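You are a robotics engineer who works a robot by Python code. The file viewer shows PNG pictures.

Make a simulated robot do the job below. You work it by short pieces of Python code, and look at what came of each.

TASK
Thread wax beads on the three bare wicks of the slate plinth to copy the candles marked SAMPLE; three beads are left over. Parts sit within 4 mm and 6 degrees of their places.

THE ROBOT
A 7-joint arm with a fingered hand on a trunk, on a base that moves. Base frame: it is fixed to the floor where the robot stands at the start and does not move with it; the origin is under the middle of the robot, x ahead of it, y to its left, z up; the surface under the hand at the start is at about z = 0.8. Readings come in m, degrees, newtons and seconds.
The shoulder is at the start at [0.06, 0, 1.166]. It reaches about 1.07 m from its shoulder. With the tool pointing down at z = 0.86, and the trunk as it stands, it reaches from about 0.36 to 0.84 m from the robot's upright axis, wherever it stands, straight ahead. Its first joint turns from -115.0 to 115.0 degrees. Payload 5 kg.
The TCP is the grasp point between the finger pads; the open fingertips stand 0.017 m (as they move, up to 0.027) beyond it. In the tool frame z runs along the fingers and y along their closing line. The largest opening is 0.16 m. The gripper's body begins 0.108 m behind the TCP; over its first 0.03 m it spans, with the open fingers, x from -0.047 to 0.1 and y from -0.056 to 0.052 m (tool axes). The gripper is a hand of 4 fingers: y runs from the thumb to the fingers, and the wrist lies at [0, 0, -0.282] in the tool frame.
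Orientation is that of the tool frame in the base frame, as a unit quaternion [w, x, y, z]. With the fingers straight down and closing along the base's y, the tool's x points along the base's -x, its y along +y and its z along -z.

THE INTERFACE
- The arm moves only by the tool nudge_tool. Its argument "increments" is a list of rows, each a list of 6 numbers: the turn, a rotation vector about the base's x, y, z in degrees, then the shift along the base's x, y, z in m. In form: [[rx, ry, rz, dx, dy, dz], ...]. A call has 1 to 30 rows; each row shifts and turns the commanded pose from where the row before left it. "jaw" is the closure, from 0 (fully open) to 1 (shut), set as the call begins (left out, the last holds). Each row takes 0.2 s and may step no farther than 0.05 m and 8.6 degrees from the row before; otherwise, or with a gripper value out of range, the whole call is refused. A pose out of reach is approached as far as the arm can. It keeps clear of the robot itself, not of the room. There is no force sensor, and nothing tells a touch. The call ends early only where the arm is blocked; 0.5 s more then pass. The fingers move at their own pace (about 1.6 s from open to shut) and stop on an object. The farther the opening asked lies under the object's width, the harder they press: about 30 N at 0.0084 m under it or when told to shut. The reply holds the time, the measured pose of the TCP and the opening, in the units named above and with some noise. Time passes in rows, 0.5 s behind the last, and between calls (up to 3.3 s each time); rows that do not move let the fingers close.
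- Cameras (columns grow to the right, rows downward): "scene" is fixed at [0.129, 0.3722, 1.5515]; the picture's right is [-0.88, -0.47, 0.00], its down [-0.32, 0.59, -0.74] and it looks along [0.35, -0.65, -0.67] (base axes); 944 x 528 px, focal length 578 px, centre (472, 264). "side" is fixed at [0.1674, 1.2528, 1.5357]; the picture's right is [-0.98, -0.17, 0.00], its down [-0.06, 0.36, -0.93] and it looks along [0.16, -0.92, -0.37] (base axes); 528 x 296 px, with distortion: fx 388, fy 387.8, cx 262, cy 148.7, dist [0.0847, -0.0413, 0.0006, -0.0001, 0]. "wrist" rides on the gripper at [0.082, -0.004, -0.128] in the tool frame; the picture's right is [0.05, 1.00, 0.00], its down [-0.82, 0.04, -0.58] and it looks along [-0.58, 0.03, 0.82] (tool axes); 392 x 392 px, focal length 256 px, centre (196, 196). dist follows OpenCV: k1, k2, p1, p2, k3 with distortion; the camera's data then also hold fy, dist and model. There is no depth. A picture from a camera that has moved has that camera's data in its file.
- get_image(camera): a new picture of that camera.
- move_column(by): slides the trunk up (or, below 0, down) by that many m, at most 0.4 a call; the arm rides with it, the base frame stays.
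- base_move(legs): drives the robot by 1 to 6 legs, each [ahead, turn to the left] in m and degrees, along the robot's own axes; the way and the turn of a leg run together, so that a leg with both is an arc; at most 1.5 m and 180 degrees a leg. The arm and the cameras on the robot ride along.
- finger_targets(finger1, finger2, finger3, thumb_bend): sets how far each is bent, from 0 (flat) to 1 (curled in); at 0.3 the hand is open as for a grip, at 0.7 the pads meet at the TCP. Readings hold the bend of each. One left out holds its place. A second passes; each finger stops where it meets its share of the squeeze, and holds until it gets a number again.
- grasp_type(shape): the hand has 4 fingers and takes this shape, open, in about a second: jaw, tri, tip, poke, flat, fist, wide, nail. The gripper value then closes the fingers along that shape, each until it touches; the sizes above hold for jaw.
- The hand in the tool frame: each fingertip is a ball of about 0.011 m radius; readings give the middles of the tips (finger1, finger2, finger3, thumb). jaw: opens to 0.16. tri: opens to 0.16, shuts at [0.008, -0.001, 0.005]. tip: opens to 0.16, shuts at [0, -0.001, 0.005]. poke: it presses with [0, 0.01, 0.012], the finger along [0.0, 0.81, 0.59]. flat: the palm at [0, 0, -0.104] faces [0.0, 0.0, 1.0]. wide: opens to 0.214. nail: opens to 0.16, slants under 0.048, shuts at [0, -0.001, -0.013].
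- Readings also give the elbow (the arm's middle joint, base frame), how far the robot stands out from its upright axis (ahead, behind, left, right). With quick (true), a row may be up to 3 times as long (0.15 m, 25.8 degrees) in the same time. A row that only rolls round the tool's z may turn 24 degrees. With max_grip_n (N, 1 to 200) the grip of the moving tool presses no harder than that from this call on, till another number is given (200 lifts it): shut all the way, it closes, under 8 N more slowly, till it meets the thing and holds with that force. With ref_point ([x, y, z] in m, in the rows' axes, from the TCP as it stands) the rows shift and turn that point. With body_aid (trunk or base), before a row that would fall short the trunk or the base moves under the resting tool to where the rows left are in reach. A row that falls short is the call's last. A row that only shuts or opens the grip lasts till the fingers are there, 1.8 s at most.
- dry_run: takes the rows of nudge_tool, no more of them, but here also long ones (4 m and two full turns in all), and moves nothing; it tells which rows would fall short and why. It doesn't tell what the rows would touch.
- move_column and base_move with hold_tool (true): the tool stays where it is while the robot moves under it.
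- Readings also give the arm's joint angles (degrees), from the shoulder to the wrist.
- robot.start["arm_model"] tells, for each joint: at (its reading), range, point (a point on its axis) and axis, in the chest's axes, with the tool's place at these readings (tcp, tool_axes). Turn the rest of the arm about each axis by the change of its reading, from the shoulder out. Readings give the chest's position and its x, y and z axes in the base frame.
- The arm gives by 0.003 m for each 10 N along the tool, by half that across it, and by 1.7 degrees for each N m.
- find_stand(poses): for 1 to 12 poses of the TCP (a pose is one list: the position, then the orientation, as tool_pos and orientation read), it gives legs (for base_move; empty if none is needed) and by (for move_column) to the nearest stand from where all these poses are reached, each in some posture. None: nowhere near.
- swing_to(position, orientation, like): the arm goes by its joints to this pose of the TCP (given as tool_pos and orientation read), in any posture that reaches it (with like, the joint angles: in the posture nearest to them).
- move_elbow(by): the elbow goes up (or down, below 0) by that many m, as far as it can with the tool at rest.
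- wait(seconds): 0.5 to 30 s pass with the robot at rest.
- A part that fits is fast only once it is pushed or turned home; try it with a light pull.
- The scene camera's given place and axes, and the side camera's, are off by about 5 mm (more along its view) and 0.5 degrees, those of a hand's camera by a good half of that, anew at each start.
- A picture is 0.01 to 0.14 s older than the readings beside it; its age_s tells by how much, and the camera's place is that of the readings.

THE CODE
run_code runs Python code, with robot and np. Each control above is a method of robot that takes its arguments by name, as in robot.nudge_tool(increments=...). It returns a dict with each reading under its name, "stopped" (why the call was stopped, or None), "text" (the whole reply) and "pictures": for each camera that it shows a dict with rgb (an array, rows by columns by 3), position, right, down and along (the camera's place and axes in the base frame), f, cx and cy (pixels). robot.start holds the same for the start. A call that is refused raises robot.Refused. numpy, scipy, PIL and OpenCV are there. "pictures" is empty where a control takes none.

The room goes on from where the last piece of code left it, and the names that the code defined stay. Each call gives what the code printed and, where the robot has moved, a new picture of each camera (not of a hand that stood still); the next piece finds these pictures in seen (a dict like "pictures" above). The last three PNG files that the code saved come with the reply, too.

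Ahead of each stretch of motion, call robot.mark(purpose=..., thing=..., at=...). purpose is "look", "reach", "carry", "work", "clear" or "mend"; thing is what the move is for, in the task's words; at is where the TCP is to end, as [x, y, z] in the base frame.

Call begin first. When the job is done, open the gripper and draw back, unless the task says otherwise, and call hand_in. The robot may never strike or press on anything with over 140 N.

Request:
begin()

```text
The code runs in /workdir/runs/start0.
time: 0.0
tool_pos: [0.4226, -0.4308, 1.134]
orientation: [0.0, 0.0, 1.0, -0.001]
gripper_width: 0.16
shape: jaw
bend: [0.3, 0.3, 0.3, 0.3]
fingertips: [[0.0295, 0.0899, 0.0069], [-0.0008, 0.0903, 0.0066], [-0.0298, 0.0905, 0.0067], [-0.0001, -0.0918, 0.004]]
joint angles: [76.9, 25.5, 36.5, 87.7, -40.4, 85.5, -153.0]
elbow: [0.1259, -0.1851, 1.4994]
trunk travel left (down, up): [-0.775, 0.215]
robot x, y, heading: [0.0016, -0.0005, -0.0]
stands out: [0.488, 0.302, 0.345, 0.54]
chest position: [-0.0, 0.0003, 1.1653]
chest axes: [[1.0, 0.0, 0.0], [0.0, 1.0, 0.0001], [0.0, -0.0001, 1.0]]
at 0 s; pictures: scene, wrist, side
```

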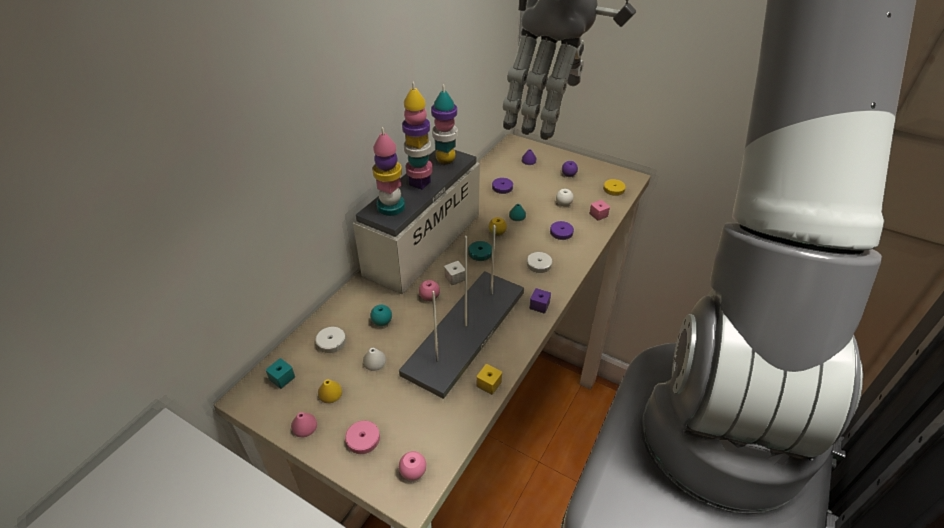

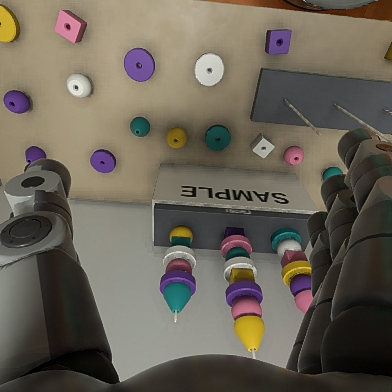

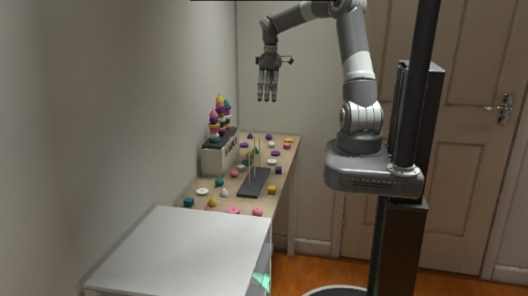

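```python
from PIL import Image
import cv2
print(robot.start.keys())
for k,v in robot.start['pictures'].items():
    print(k,{a:(b if a!='rgb' else b.shape) for a,b in v.items()})
print(robot.start['arm_model'])
S0=robot.start['pictures']
def crop(rgb,box,s,name):
    im=Image.fromarray(rgb).crop(box)
    im=im.resize((im.width*s,im.height*s),Image.BICUBIC); im.save(name)
crop(S0['scene']['rgb'],(350,70,490,240),7,'a.png')
crop(S0['wrist']['rgb'],(140,200,330,370),6,'b.png')
crop(S0['scene']['rgb'],(230,130,660,500),3,'c.png')
```

```text
dict_keys(['stopped', 'text', 'time', 'tool_pos', 'orientation', 'gripper_width', 'shape', 'bend', 'fingertips', 'joint angles', 'elbow', 'trunk travel left (down, up)', 'robot x, y, heading', 'stands out', 'chest position', 'chest axes', 'pictures', 'arm_model'])
scene {'position': array([0.129 , 0.3722, 1.5515]), 'right': array([-0.8807, -0.4736,  0.    ]), 'down': array([-0.3195,  0.5941, -0.7382]), 'along': array([ 0.3496, -0.6501, -0.6746]), 'f': 577.6, 'cx': 472.0, 'cy': 264.0, 'age_s': 0.11, 'rgb': (528, 944, 3)}
wrist {'position': array([ 0.3423, -0.4358,  1.2611]), 'right': array([-5.060e-02,  9.987e-01,  3.000e-04]), 'down': array([0.8154, 0.0412, 0.5775]), 'along': array([ 0.5767,  0.0294, -0.8165]), 'f': 256.4, 'cx': 196.0, 'cy': 196.0, 'age_s': 0.109, 'rgb': (392, 392, 3)}
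side {'position': array([0.1674, 1.2528, 1.5357]), 'right': array([-0.985 , -0.1725,  0.    ]), 'down': array([-0.0632,  0.3611, -0.9304]), 'along': array([ 0.1605, -0.9165, -0.3665]), 'f': 388.0, 'cx': 262.0, 'cy': 148.7, 'fy': 387.8, 'dist': array([ 0.0847, -0.0413,  0.0006, -0.0001,  0.    ]), 'model': 'radial', 'age_s': 0.101, 'rgb': (296, 528, 3)}
{'at': [76.94, 25.49, 36.5, 87.69, -40.43, 85.47, -153.05], 'range': [[-112.0, 112.0], [-18.0, 155.0], [-147.0, 147.0], [2.0, 147.0], [-164.0, 164.0], [-164.0, 164.0], [-172.0, 172.0]], 'point': [[0.06, 0.0001, -0.0999], [0.06, 0.0001, 0.0001], [0.0712, -0.0485, 0.1048], [0.127, -0.1847, 0.3356], [0.2235, -0.2744, 0.3329], [0.4231, -0.4319, 0.2503], [0.4231, -0.4319, 0.1803]], 'axis': [[0.0, -0.0001, -1.0], [0.9742, 0.2259, 0.0], [0.0972, -0.4192, 0.9027], [0.6618, 0.7046, 0.2559], [0.7467, -0.5889, -0.3093], [0.7719, 0.3922, -0.5003], [-0.0001, -0.0002, -1.0]], 'slides': [False, False, False, False, False, False, False], 'tcp': [0.4231, -0.4319, -0.0315], 'tool_axes': [[-1.0, 0.0003, 0.0001], [0.0003, 1.0, -0.0002], [-0.0001, -0.0002, -1.0]]}
at 0 s; pictures: a.png, b.png, c.png
```

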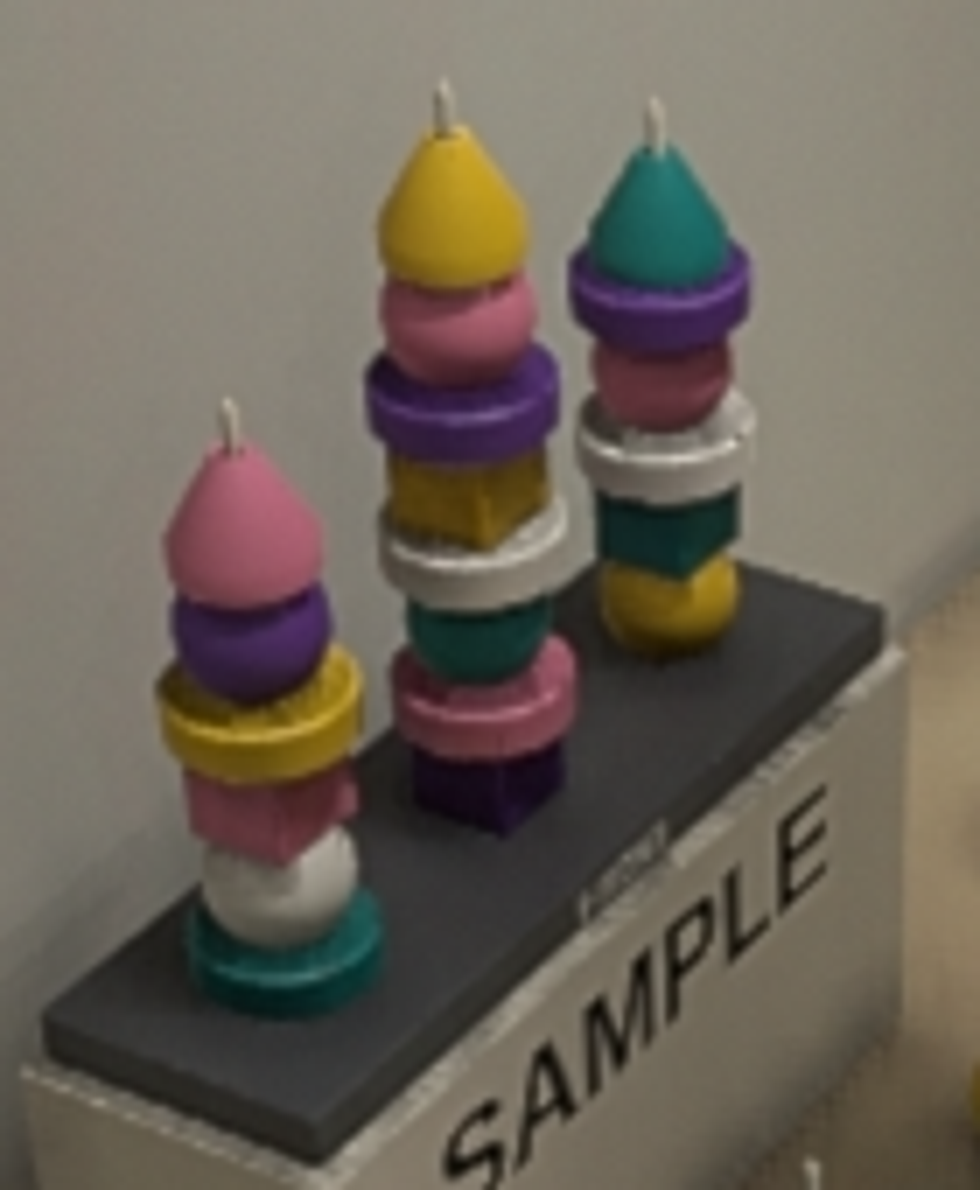

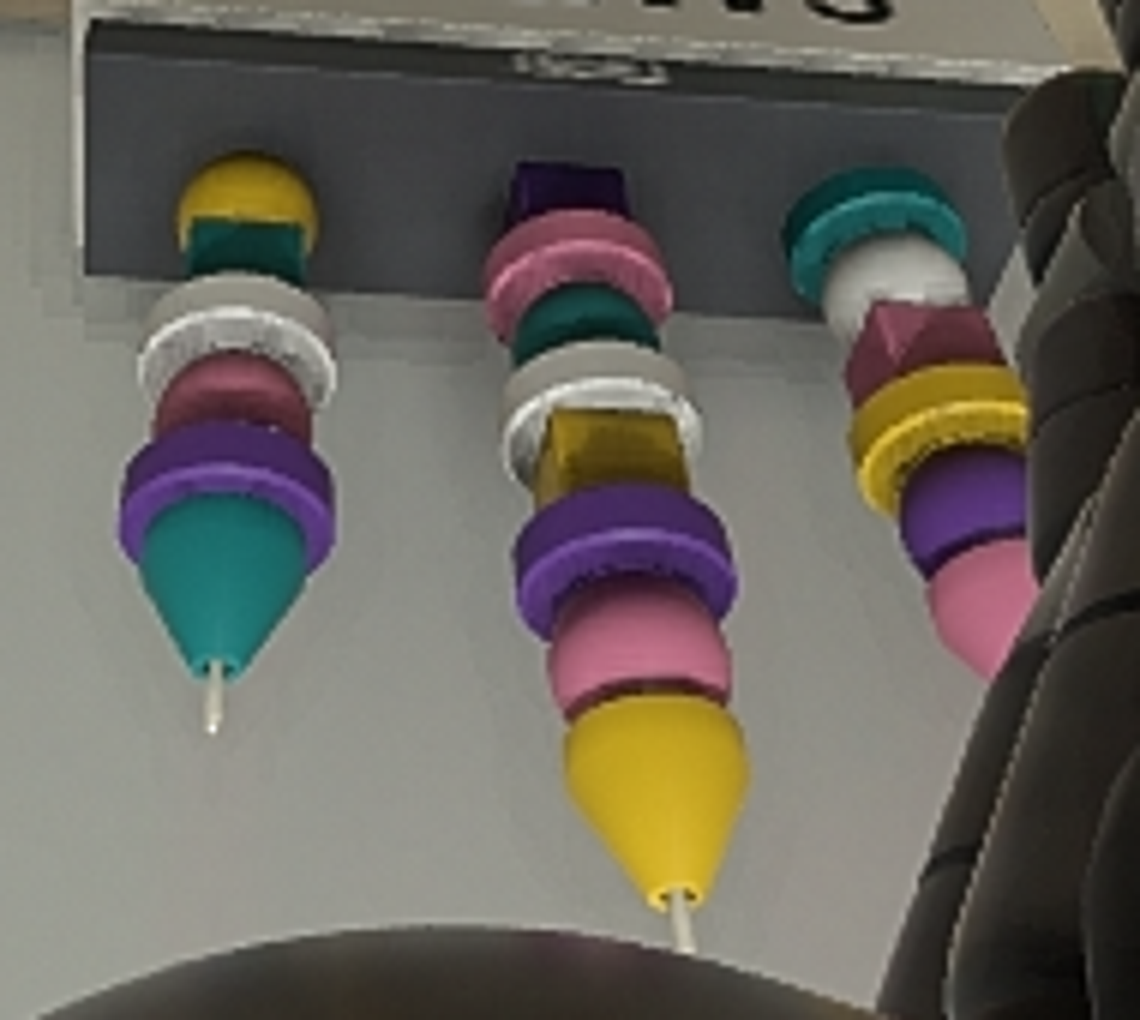

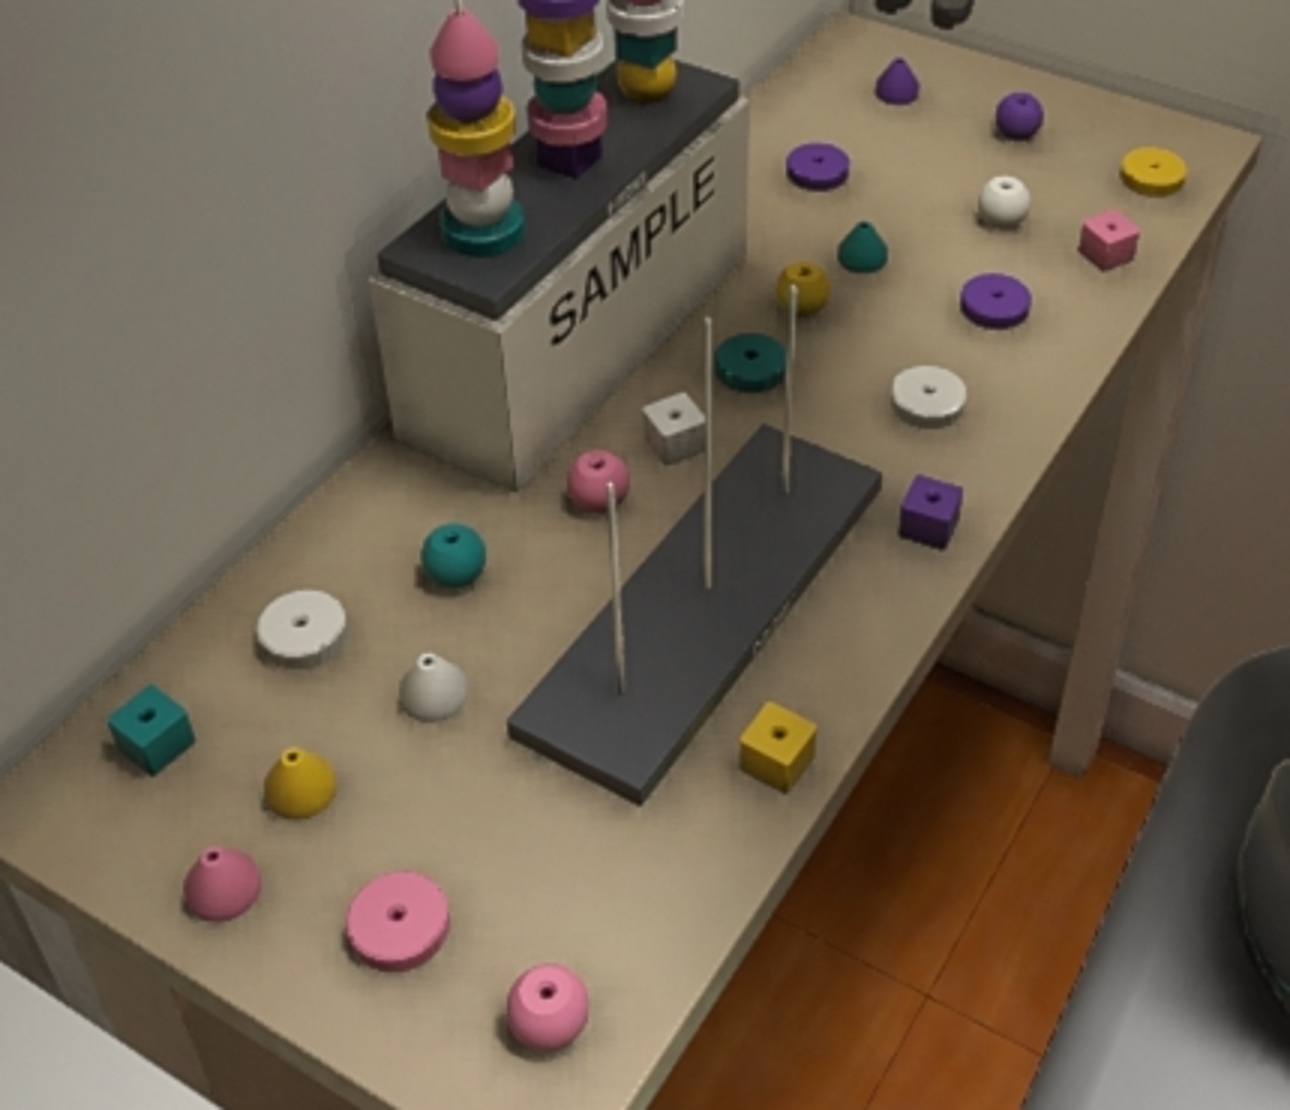

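```python
import time
def avg_img(cam,n=6):
    ims=[]
    for i in range(n):
        r=robot.get_image(camera=cam); p=r['pictures'][cam]; ims.append(p['rgb'].astype(np.float32))
    p=dict(p); p['rgb']=np.clip(np.mean(ims,0)+0.5,0,255).astype(np.uint8); p['r']={k:v for k,v in r.items() if k not in('pictures',)}
    return p
sc0=avg_img('scene',6); wr0=avg_img('wrist',6); sd0=avg_img('side',4)
print(wr0['r']['text'])
print(wr0['position'],wr0['along'])
crop(wr0['rgb'],(0,0,392,392),3,'a.png')
crop(sc0['rgb'],(390,220,560,410),6,'b.png')
crop(sd0['rgb'],(170,80,310,230),7,'c.png')
```

```text
taken
[ 0.3423 -0.4358  1.2611] [ 0.5767  0.0294 -0.8165]
at 0 s; pictures: a.png, b.png, c.png
```

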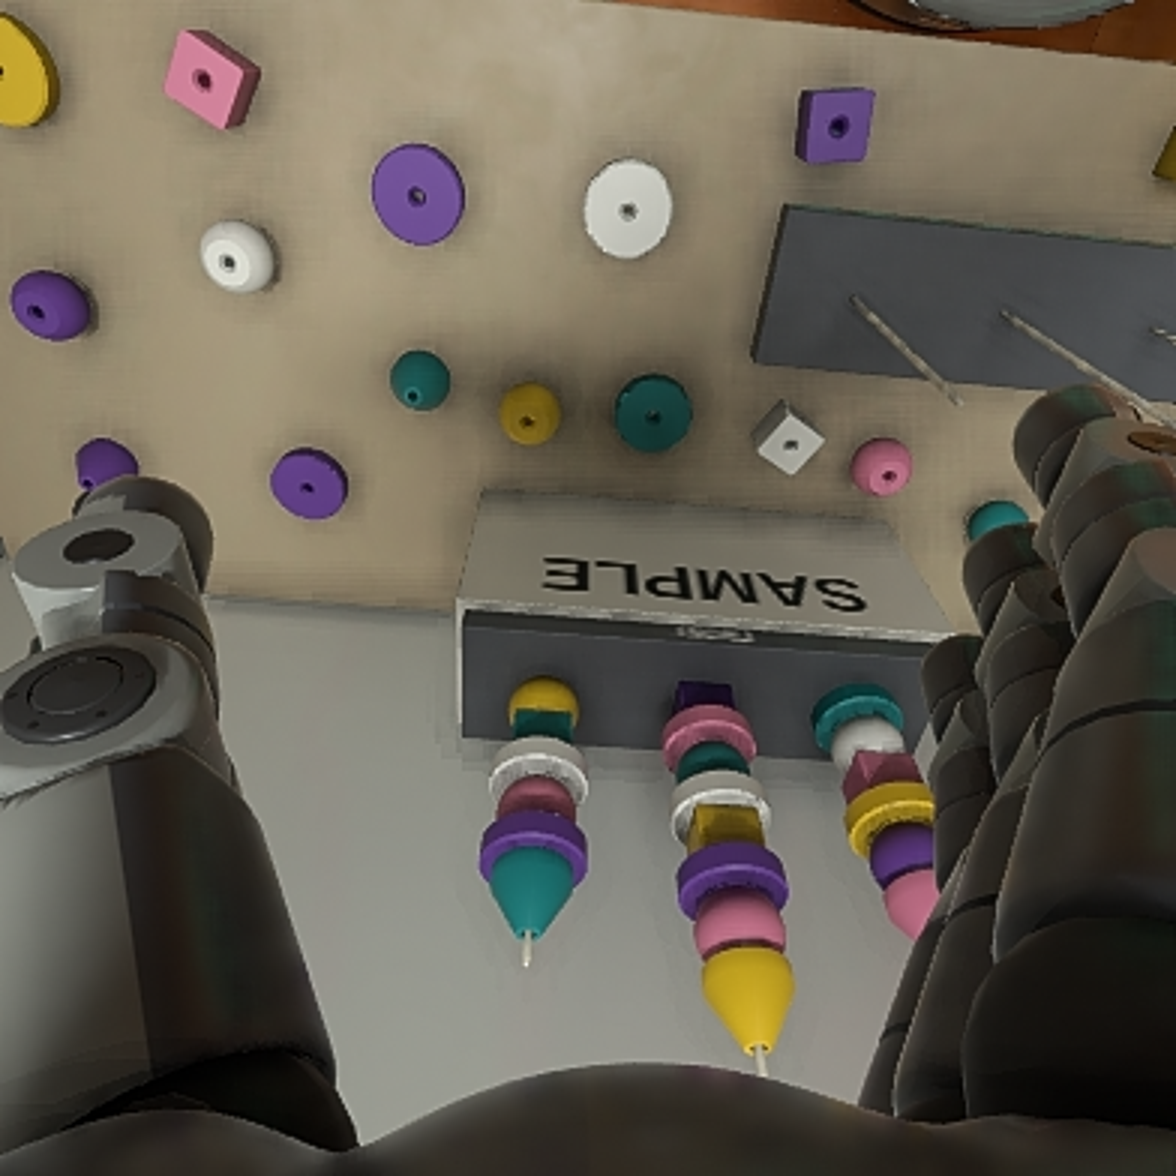

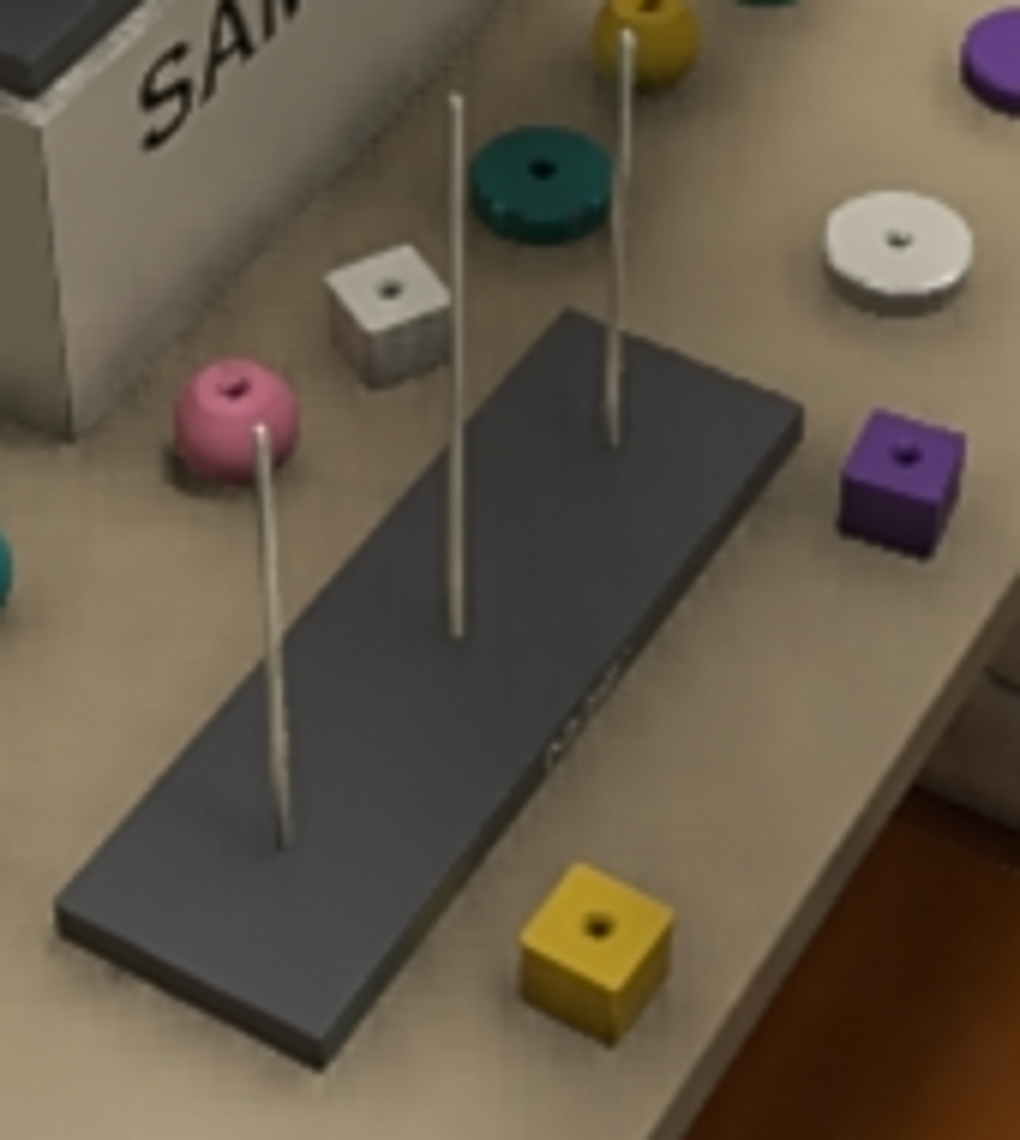

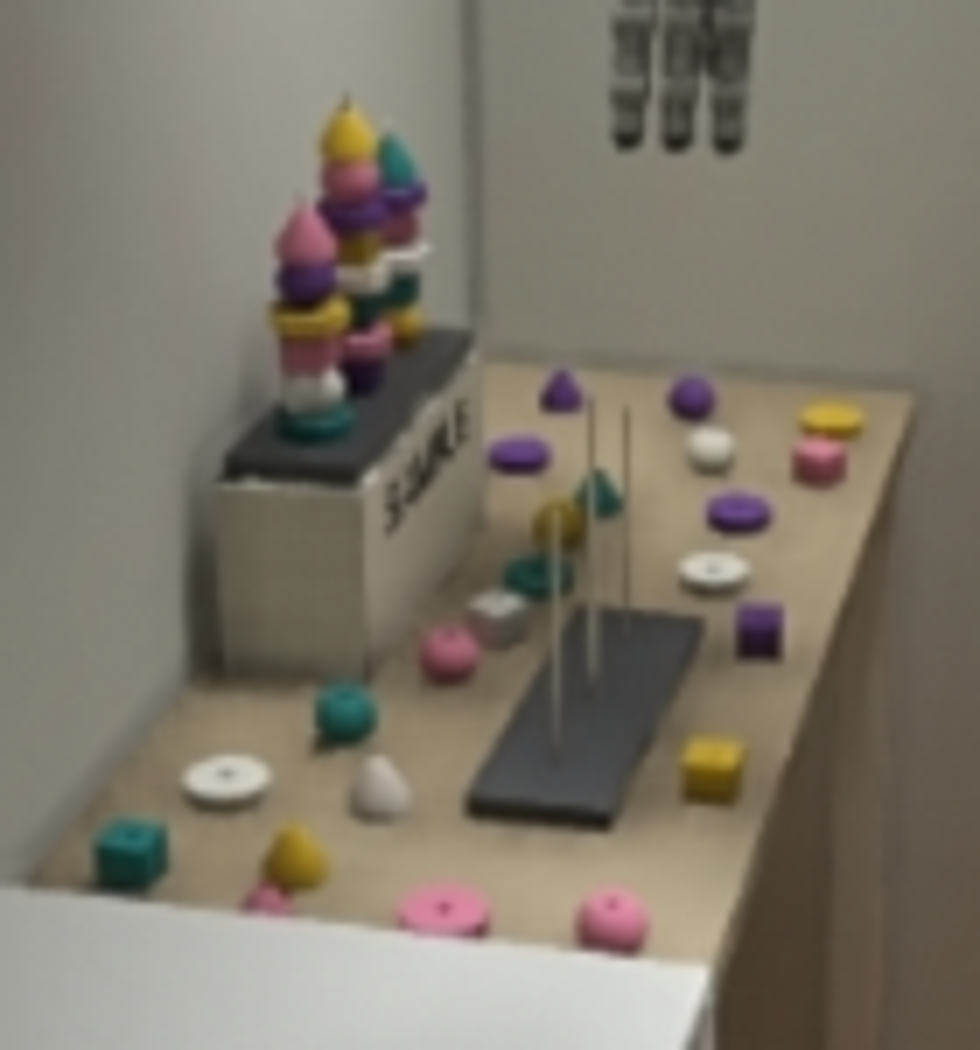

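```python
from scipy.spatial.transform import Rotation as Rot
from scipy.optimize import least_squares
def camR(p): return np.array([p['right'],p['down'],p['along']])
def ray(p,uv):
    d=np.array([(uv[0]-p['cx'])/p['f'],(uv[1]-p['cy'])/p['f'],1.0])@camR(p); return d/np.linalg.norm(d)
def proj(p,X):
    X=np.asarray(X,float); c=(X-p['position'])@camR(p).T
    return np.stack([p['cx']+p['f']*c[...,0]/c[...,2],p['cy']+p['f']*c[...,1]/c[...,2]],-1)
def onz(p,uv,z):
    d=ray(p,uv); return p['position']+d*(z-p['position'][2])/d[2]
def tri(obs):
    A=np.zeros((3,3));b=np.zeros(3)
    for p,uv in obs:
        d=ray(p,uv); M=np.eye(3)-np.outer(d,d); A+=M;b+=M@p['position']
    X=np.linalg.solve(A,b); return X,[np.round(proj(p,X)-uv,1) for p,uv in obs]
# coordinates: continuous (pixel corner origin)
def c3(x,y): return np.array([230+x/3,130+y/3])
def b6(x,y): return np.array([390+x/6,220+y/6])
def w3(x,y): return np.array([x/3,y/3])
Hs={'pcone':c3(900,59),'pball':c3(1021,97),'ydisc':c3(1155,165),'pdisc2':c3(819,160),'wball':c3(1006,186),'kcube':c3(1112,227),'tcone':c3(865,225),'pdisc1':c3(997,295),
'yball':c3(805,271),'tdisc':b6(542,169),'wdisc1':b6(898,239),'wcube':b6(390,289),'kball1':b6(234,387),'pcube':b6(905,455),'ycube':b6(598,928),'tball':c3(451,539),'wdisc2':c3(300,622),'wcone':c3(428,661),
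'tcube':c3(148,715),'ycone':c3(292,756),'kcone':c3(213,856),'kdisc':c3(397,914),'kball2':c3(547,992),
'wCb':b6(612,446),'wCt':b6(627,34),'wBb':b6(457,637),'wBt':b6(456,96),'wAb':b6(284,848),'wAt':b6(260,428),'pl1':b6(570,308),'pl2':b6(803,407),'pl3':b6(322,1042),'pl4':b6(56,906)}
Hw={'pcone':w3(88,485),'pball':w3(36,312),'ydisc':w3(-2,72),'pdisc2':w3(307,488),'wball':w3(228,262),'kcube':w3(204,80),'tcone':w3(412,396),'pdisc1':w3(417,196),'yball':w3(527,421),'tdisc':w3(653,417),'wdisc1':w3(628,210),'wcube':w3(790,445),'kball1':w3(888,475),'pcube':w3(839,125),
'wCb':w3(853,298),'wCt':w3(960,403),'wBb':w3(1003,313),'wAb':w3(1155,331),'pl1':w3(757,362),'pl2':w3(787,205)}
for k in Hw:
    X,e=tri([(sc0,Hs[k]),(wr0,Hw[k])]); print(k,X.round(4),e)
```

```text
pcone [ 0.572  -0.729   0.8399] [array([-1.8, -1.3]), array([-0.3, -3. ])]
pball [ 0.4712 -0.7292  0.8337] [array([-2. , -0.6]), array([-1.2, -3.1])]
ydisc [ 0.3622 -0.7263  0.807 ] [array([-2.9, -0. ]), array([-3.1, -5. ])]
pdisc2 [ 0.5803 -0.6048  0.8174] [array([-1.7, -1.2]), array([-0.1, -2.5])]
wball [ 0.4412 -0.6223  0.828 ] [array([-2.3, -0.7]), array([-1.1, -3.5])]
kcube [ 0.3604 -0.6201  0.8201] [array([-2.6, -0.2]), array([-2. , -4.4])]
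tcone [ 0.5092 -0.5297  0.8311] [array([-2.1, -1.1]), array([-0.4, -3. ])]
pdisc1 [ 0.407  -0.5233  0.8108] [array([-2.5, -0.6]), array([-0.9, -3.7])]
yball [ 0.5218 -0.4629  0.8317] [array([-1.8, -1.1]), array([-0.2, -2.4])]
tdisc [ 0.5227 -0.3869  0.8148] [array([-1.8, -1.1]), array([-0.1, -2.3])]
wdisc1 [ 0.4084 -0.4118  0.8123] [array([-2.3, -0.7]), array([-0.4, -3.2])]
wcube [ 0.5317 -0.303   0.8264] [array([-1.8, -1.2]), array([ 0. , -2.3])]
kball1 [ 0.5478 -0.2395  0.8307] [array([-1.4, -0.9]), array([ 0. , -1.6])]
pcube [ 0.3642 -0.3127  0.824 ] [array([-2.3, -0.6]), array([-0. , -3.4])]
wCb [ 0.4457 -0.283   0.8164] [array([-2.4, -1.1]), array([ 0. , -3.1])]
wCt [ 0.4455 -0.285   0.9721] [array([-2.3, -1.4]), array([ 0.2, -3.8])]
wBb [ 0.4502 -0.1959  0.8153] [array([-2.3, -1.2]), array([ 0.2, -2.8])]
wAb [ 0.4545 -0.1073  0.8177] [array([-2.7, -1.5]), array([ 0.3, -3.1])]
pl1 [ 0.484  -0.3302  0.8171] [array([-2.3, -1.2]), array([-0.1, -2.9])]
pl2 [ 0.4026 -0.328   0.8125] [array([-1.9, -0.7]), array([-0.1, -2.6])]
at 0 s; pictures: none, as the robot has not moved
```

```python
r1=robot.get_image(camera='wrist'); r2=robot.get_image(camera='wrist')
print({k:v for k,v in r1.items() if k!='pictures'})
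print(np.abs(r1['pictures']['wrist']['rgb'].astype(int)-r2['pictures']['wrist']['rgb']).mean())
print({k:v for k,v in r1['pictures']['wrist'].items() if k!='rgb'})
print([m for m in dir(robot) if not m.startswith('_')])
crop(sc0['rgb'],(490,0,650,150),7,'a.png')
crop(sd0['rgb'],(240,0,330,110),8,'b.png')
crop(sc0['rgb'],(365,130,420,225),12,'c.png')
```

```text
{'stopped': None, 'text': 'taken', 'taken': ''}
1.2101489830626129
{'position': array([ 0.3423, -0.4358,  1.2611]), 'right': array([-5.060e-02,  9.987e-01,  3.000e-04]), 'down': array([0.8154, 0.0412, 0.5775]), 'along': array([ 0.5767,  0.0294, -0.8165]), 'f': 256.4, 'cx': 196.0, 'cy': 196.0, 'age_s': 0.109}
['Refused', 'start']
at 0 s; pictures: a.png, b.png, c.png
```

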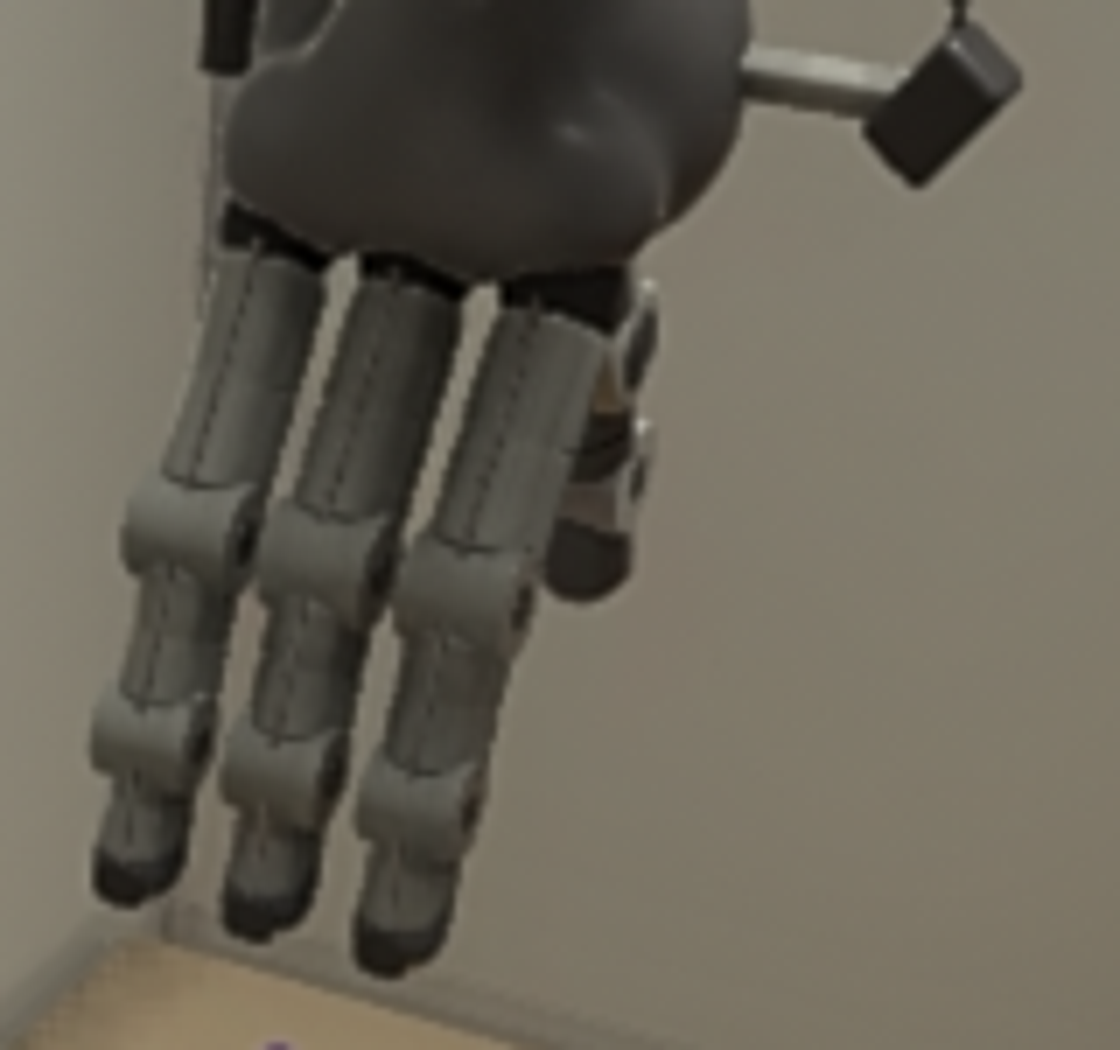

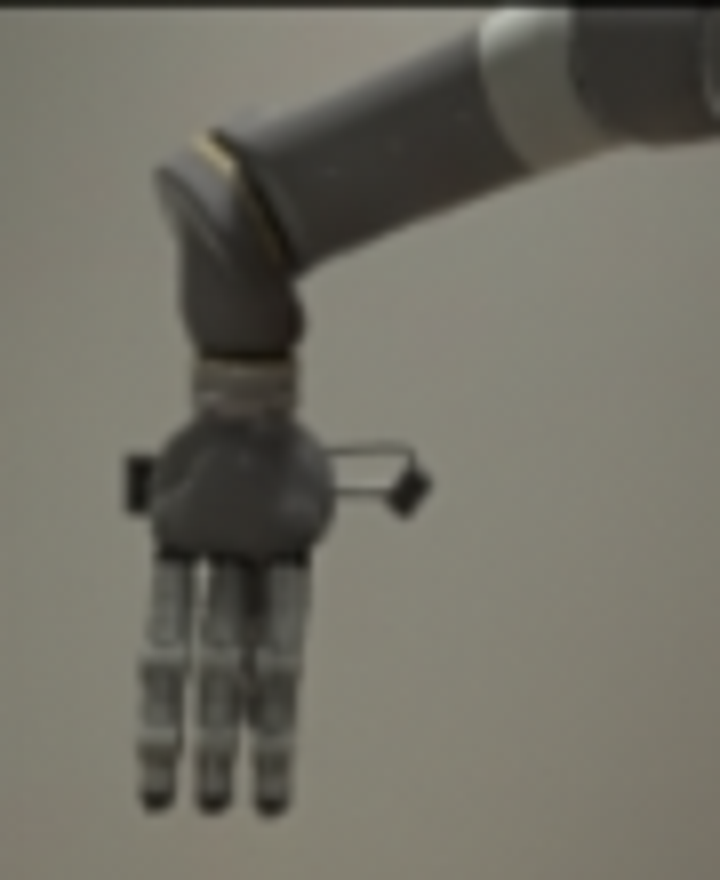

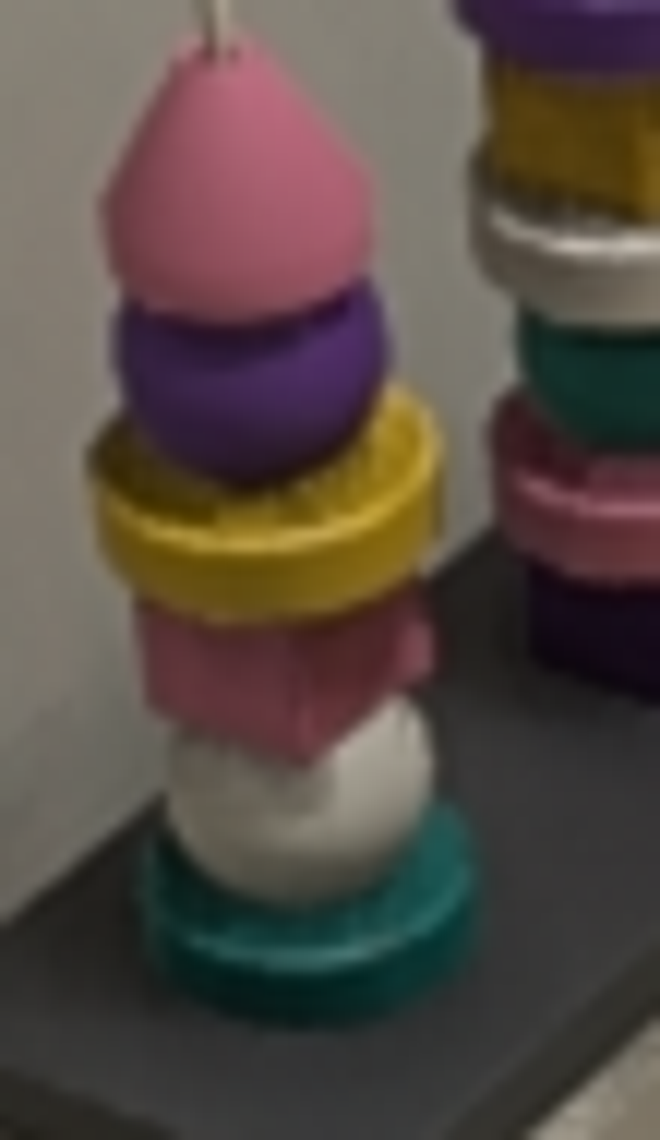

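```python
def q2R(q): return Rot.from_quat([q[1],q[2],q[3],q[0]]).as_matrix()
def R2q(R):
    q=Rot.from_matrix(R).as_quat(); return [q[3],q[0],q[1],q[2]]
def adj(p,d):
    # d: rotation (cam axes, rad) and shift (cam axes, m)
    R=camR(p); u,s,vt=np.linalg.svd(R); R=u@vt
    R2=Rot.from_rotvec(d[:3]).as_matrix().T@R
    q=dict(p); q['right'],q['down'],q['along']=R2; q['position']=p['position']+d[3:6]@R
    return q
typ=lambda k: ('cone' if 'cone' in k else 'ball' if 'ball' in k else 'disc' if 'disc' in k else 'cube' if 'cube' in k else None)
st=robot.start
R0=q2R(st['orientation']); T0=np.array([0.4231,-0.4319,1.1338])
tipsW=[T0+R0@np.array(t) for t in [[0.03,0.0905,0.0066],[0,0.0905,0.0066],[-0.03,0.0905,0.0066],[0,-0.092,0.004]]]
tipsS=[np.array([490+x/7,y/7]) for x,y in [(403,927),(271,893),(140,860),(588,558)]]
print([ (proj(sc0,a)-b).round(1) for a,b in zip(tipsW,tipsS)], proj(wr0,tipsW)*3)
names=list(Hs)
def unpack(x):
    ds,dw=x[:6],x[6:12]; h=dict(zip(['cone','ball','disc','cube','pl'],x[12:17])); P={}
    for i,k in enumerate(names):
        P[k]=x[17+3*i:20+3*i]
    return ds,dw,h,P
def res(x):
    ds,dw,h,P=unpack(x); s=adj(sc0,ds); w=adj(wr0,dw); r=[]
    r+=list(ds[:3]/np.radians(0.4))+list(ds[3:]/np.array([.004,.004,.007]))+list(dw[:3]/np.radians(0.3))+list(dw[3:]/.003)
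    for k in names:
        r+=list((proj(s,P[k])-Hs[k])/0.35)
        if k in Hw: r+=list((proj(w,P[k])-Hw[k])/0.35)
        t=typ(k)
        if t: r.append((P[k][2]-h[t])/0.0002)
        elif k[0:2]=='pl' or k[-1]=='b': r.append((P[k][2]-h['pl'])/0.0003)
        else: r+=list((P[k][:2]-P[k[:-1]+'b'][:2])/0.001)
    for a,b in zip(tipsW,tipsS): r+=list((proj(s,a)-b)/0.8)
    return np.array(r)
x0=np.r_[np.zeros(12),[.835,.83,.812,.825,.815],np.concatenate([onz(sc0,Hs[k],0.97 if k[-1]=='t' else 0.82) for k in names])]
sol=least_squares(res,x0,x_scale=0.001)
ds,dw,h,P=unpack(sol.x)
print(np.degrees(ds[:3]).round(2),ds[3:].round(4),np.degrees(dw[:3]).round(2),dw[3:].round(4),h,sol.cost)
s=adj(sc0,ds); w=adj(wr0,dw)
for k in names: print(k,P[k].round(4),(proj(s,P[k])-Hs[k]).round(1),(proj(w,P[k])-Hw[k]).round(1) if k in Hw else '')
print([ (proj(s,a)-b).round(1) for a,b in zip(tipsW,tipsS)])
```

```text
[array([-3.3, -2.1]), array([-3.3, -2.1]), array([-2.9, -2.1]), array([-3.5, -3.4])] [[1086.06020253  413.4501673 ]
 [1024.46360883  550.91401597]
 [ 974.96670213  661.37524255]
 [ 118.92782405  519.43639376]]
[ 0.05 -0.1  -0.45] [-0.0017 -0.002  -0.0003] [ 0.17 -0.51 -0.36] [-0.0011 -0.0014 -0.0028] {'cone': np.float64(0.8277108372301272), 'ball': np.float64(0.826958043045087), 'disc': np.float64(0.8105174059415636), 'cube': np.float64(0.8226912564453683), 'pl': np.float64(0.8129236392825986)} 25.06115546002684
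pcone [ 0.5829 -0.7481  0.8277] [-0.4  0.1] [-0.1 -0.3]
pball [ 0.4764 -0.743   0.827 ] [0.4 0.5] [-0.1  0.4]
ydisc [ 0.3641 -0.7309  0.8105] [-0.4 -0.1] [-0.  -0.2]
pdisc2 [ 0.5869 -0.6151  0.8105] [-0.1 -0.2] [ 0.1 -0.1]
wball [ 0.4436 -0.6294  0.8269] [ 0.2 -0.2] [0.1 0.1]
kcube [ 0.3618 -0.6249  0.8227] [-0.  -0.1] [ 0.1 -0. ]
tcone [ 0.5127 -0.5366  0.8277] [-0.  -0.2] [ 0.1 -0.1]
pdisc1 [ 0.4086 -0.529   0.8105] [-0.1 -0.1] [ 0.  -0.1]
yball [ 0.5254 -0.4691  0.827 ] [0.1 0.2] [-0.1  0.2]
tdisc [ 0.5256 -0.3921  0.8105] [0.1 0.2] [-0.   0.2]
wdisc1 [ 0.4097 -0.417   0.8105] [0.  0.2] [-0.1  0.1]
wcube [ 0.5339 -0.307   0.8227] [ 0.1 -0. ] [0.1 0.1]
kball1 [ 0.5499 -0.2428  0.8269] [0.5 0.2] [0.1 0.7]
pcube [ 0.3648 -0.3174  0.8227] [0.1 0.2] [-0.1  0.1]
ycube [ 0.3658 -0.122   0.8227] [-0.  0.] 
tball [ 0.5915 -0.1501  0.827 ] [-0.  0.] 
wdisc2 [ 0.6388 -0.0694  0.8105] [-0.  0.] 
wcone [ 0.5501 -0.0707  0.8277] [-0.  0.] 
tcube [0.6595 0.0259 0.8227] [-0.  0.] 
ycone [0.5741 0.0126 0.8277] [-0.  0.] 
kcone [0.57   0.077  0.8277] [0. 0.] 
kdisc [0.4816 0.0523 0.8105] [0. 0.] 
kball2 [0.3906 0.0588 0.827 ] [-0.  0.] 
wCb [ 0.4471 -0.2875  0.813 ] [-0.3  0.1] [-0.2 -0.3]
wCt [ 0.447  -0.2877  0.9707] [-0.  0.] [0. 0.]
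wBb [ 0.4509 -0.1999  0.8128] [-0.  -0.3] [ 0.2 -0.1]
wBt [ 0.4508 -0.2     1.011 ] [-0.  0.] 
wAb [ 0.4552 -0.111   0.8131] [-0.5 -0. ] [-0.3 -0.7]
wAt [ 0.4547 -0.1113  0.9718] [-0.1  0. ] 
pl1 [ 0.4862 -0.3348  0.813 ] [-0.3  0.1] [-0.2 -0.3]
pl2 [ 0.4031 -0.3326  0.8127] [ 0.6 -0.4] [0.4 0.4]
pl3 [ 0.4141 -0.0632  0.8129] [0. 0.] 
pl4 [ 0.4972 -0.0661  0.8129] [-0.  0.] 
[array([-0.1,  0.4]), array([-0. ,  0.2]), array([0.4, 0. ]), array([-0., -1.])]
at 0 s; pictures: none, as the robot has not moved
```

```python
top=[onz(s,b6(*u),h['cube']) for u in [(581,864),(673,911),(614,985),(520,935)]]
print(np.round(top,4),[np.linalg.norm(top[i]-top[i-1]).round(4) for i in range(4)])
def zfit(p,xy,uv):
    zs=np.linspace(0.75,1.2,4501); e=np.linalg.norm(proj(p,np.c_[np.tile(xy,(len(zs),1)),zs])-uv,axis=1); i=e.argmin(); return zs[i].round(4),e[i].round(1)
print(zfit(s,top[2][:2],b6(611,1046)),zfit(s,top[3][:2],b6(521,993)),zfit(s,top[1][:2],b6(669,972)))
print('plinth',zfit(s,P['pl3'][:2],b6(322,1072)),zfit(s,P['pl4'][:2],b6(57,935)))
# box
for u in [(516,487),(388,432),(746,258)]: print('box foot',onz(s,c3(*u),0.797).round(4))
bx=onz(s,c3(516,487),0.797); print(zfit(s,bx[:2],c3(506,325)))
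a7=lambda x,y: np.array([350+x/7,70+y/7]); bw=lambda x,y: np.array([140+x/6,200+y/6])
print('sampleC tip',tri([(s,a7(655,98)),(w,bw(213,734))]))
print('sampleC cone top',tri([(s,a7(657,150)),(w,bw(215,668))]))
print('sampleB cone top',tri([(s,a7(447,132)),(w,bw(676,896))]))
print('sample plinth corner',tri([(s,a7(884,612)),(w,bw(88,50))]))
for u in [(3,860),(853,14),(1260,135),(640,1105)]: print('table',onz(s,c3(*u),0.797).round(4))
crop(sc0['rgb'],(255,320,435,490),6,'a.png')
crop(wr0['rgb'],(50,0,310,180),5,'b.png')
```

```text
[[ 0.3792 -0.1382  0.8227]
 [ 0.3513 -0.1362  0.8227]
 [ 0.3541 -0.1082  0.8227]
 [ 0.3824 -0.1103  0.8227]] [np.float64(0.028), np.float64(0.028), np.float64(0.0282), np.float64(0.0284)]
(np.float64(0.7962), np.float64(0.0)) (np.float64(0.7976), np.float64(0.3)) (np.float64(0.7963), np.float64(0.0))
plinth (np.float64(0.7998), np.float64(0.2)) (np.float64(0.8005), np.float64(0.5))
box foot [ 0.601  -0.2267  0.797 ]
box foot [ 0.6994 -0.2284  0.797 ]
box foot [ 0.5858 -0.4975  0.797 ]
(np.float64(0.9258), np.float64(2.5))
sampleC tip (array([ 0.63320345, -0.44789351,  1.10327958]), [array([0.1, 0.3]), array([-0.1,  0.4])])
sampleC cone top (array([ 0.63349903, -0.44849791,  1.08930963]), [array([0.1, 0.1]), array([-0.1,  0.2])])
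sampleB cone top (array([ 0.63682003, -0.3611791 ,  1.1289579 ]), [array([0.2, 0.6]), array([-0.1,  1. ])])
sample plinth corner (array([ 0.5910353 , -0.49298329,  0.94319407]), [array([-0.1, -0.1]), array([ 0. , -0.2])])
table [0.679 0.117 0.797]
table [ 0.6668 -0.8435  0.797 ]
table [ 0.3086 -0.8304  0.797 ]
table [0.335  0.0718 0.797 ]
at 0 s; pictures: a.png, b.png
```

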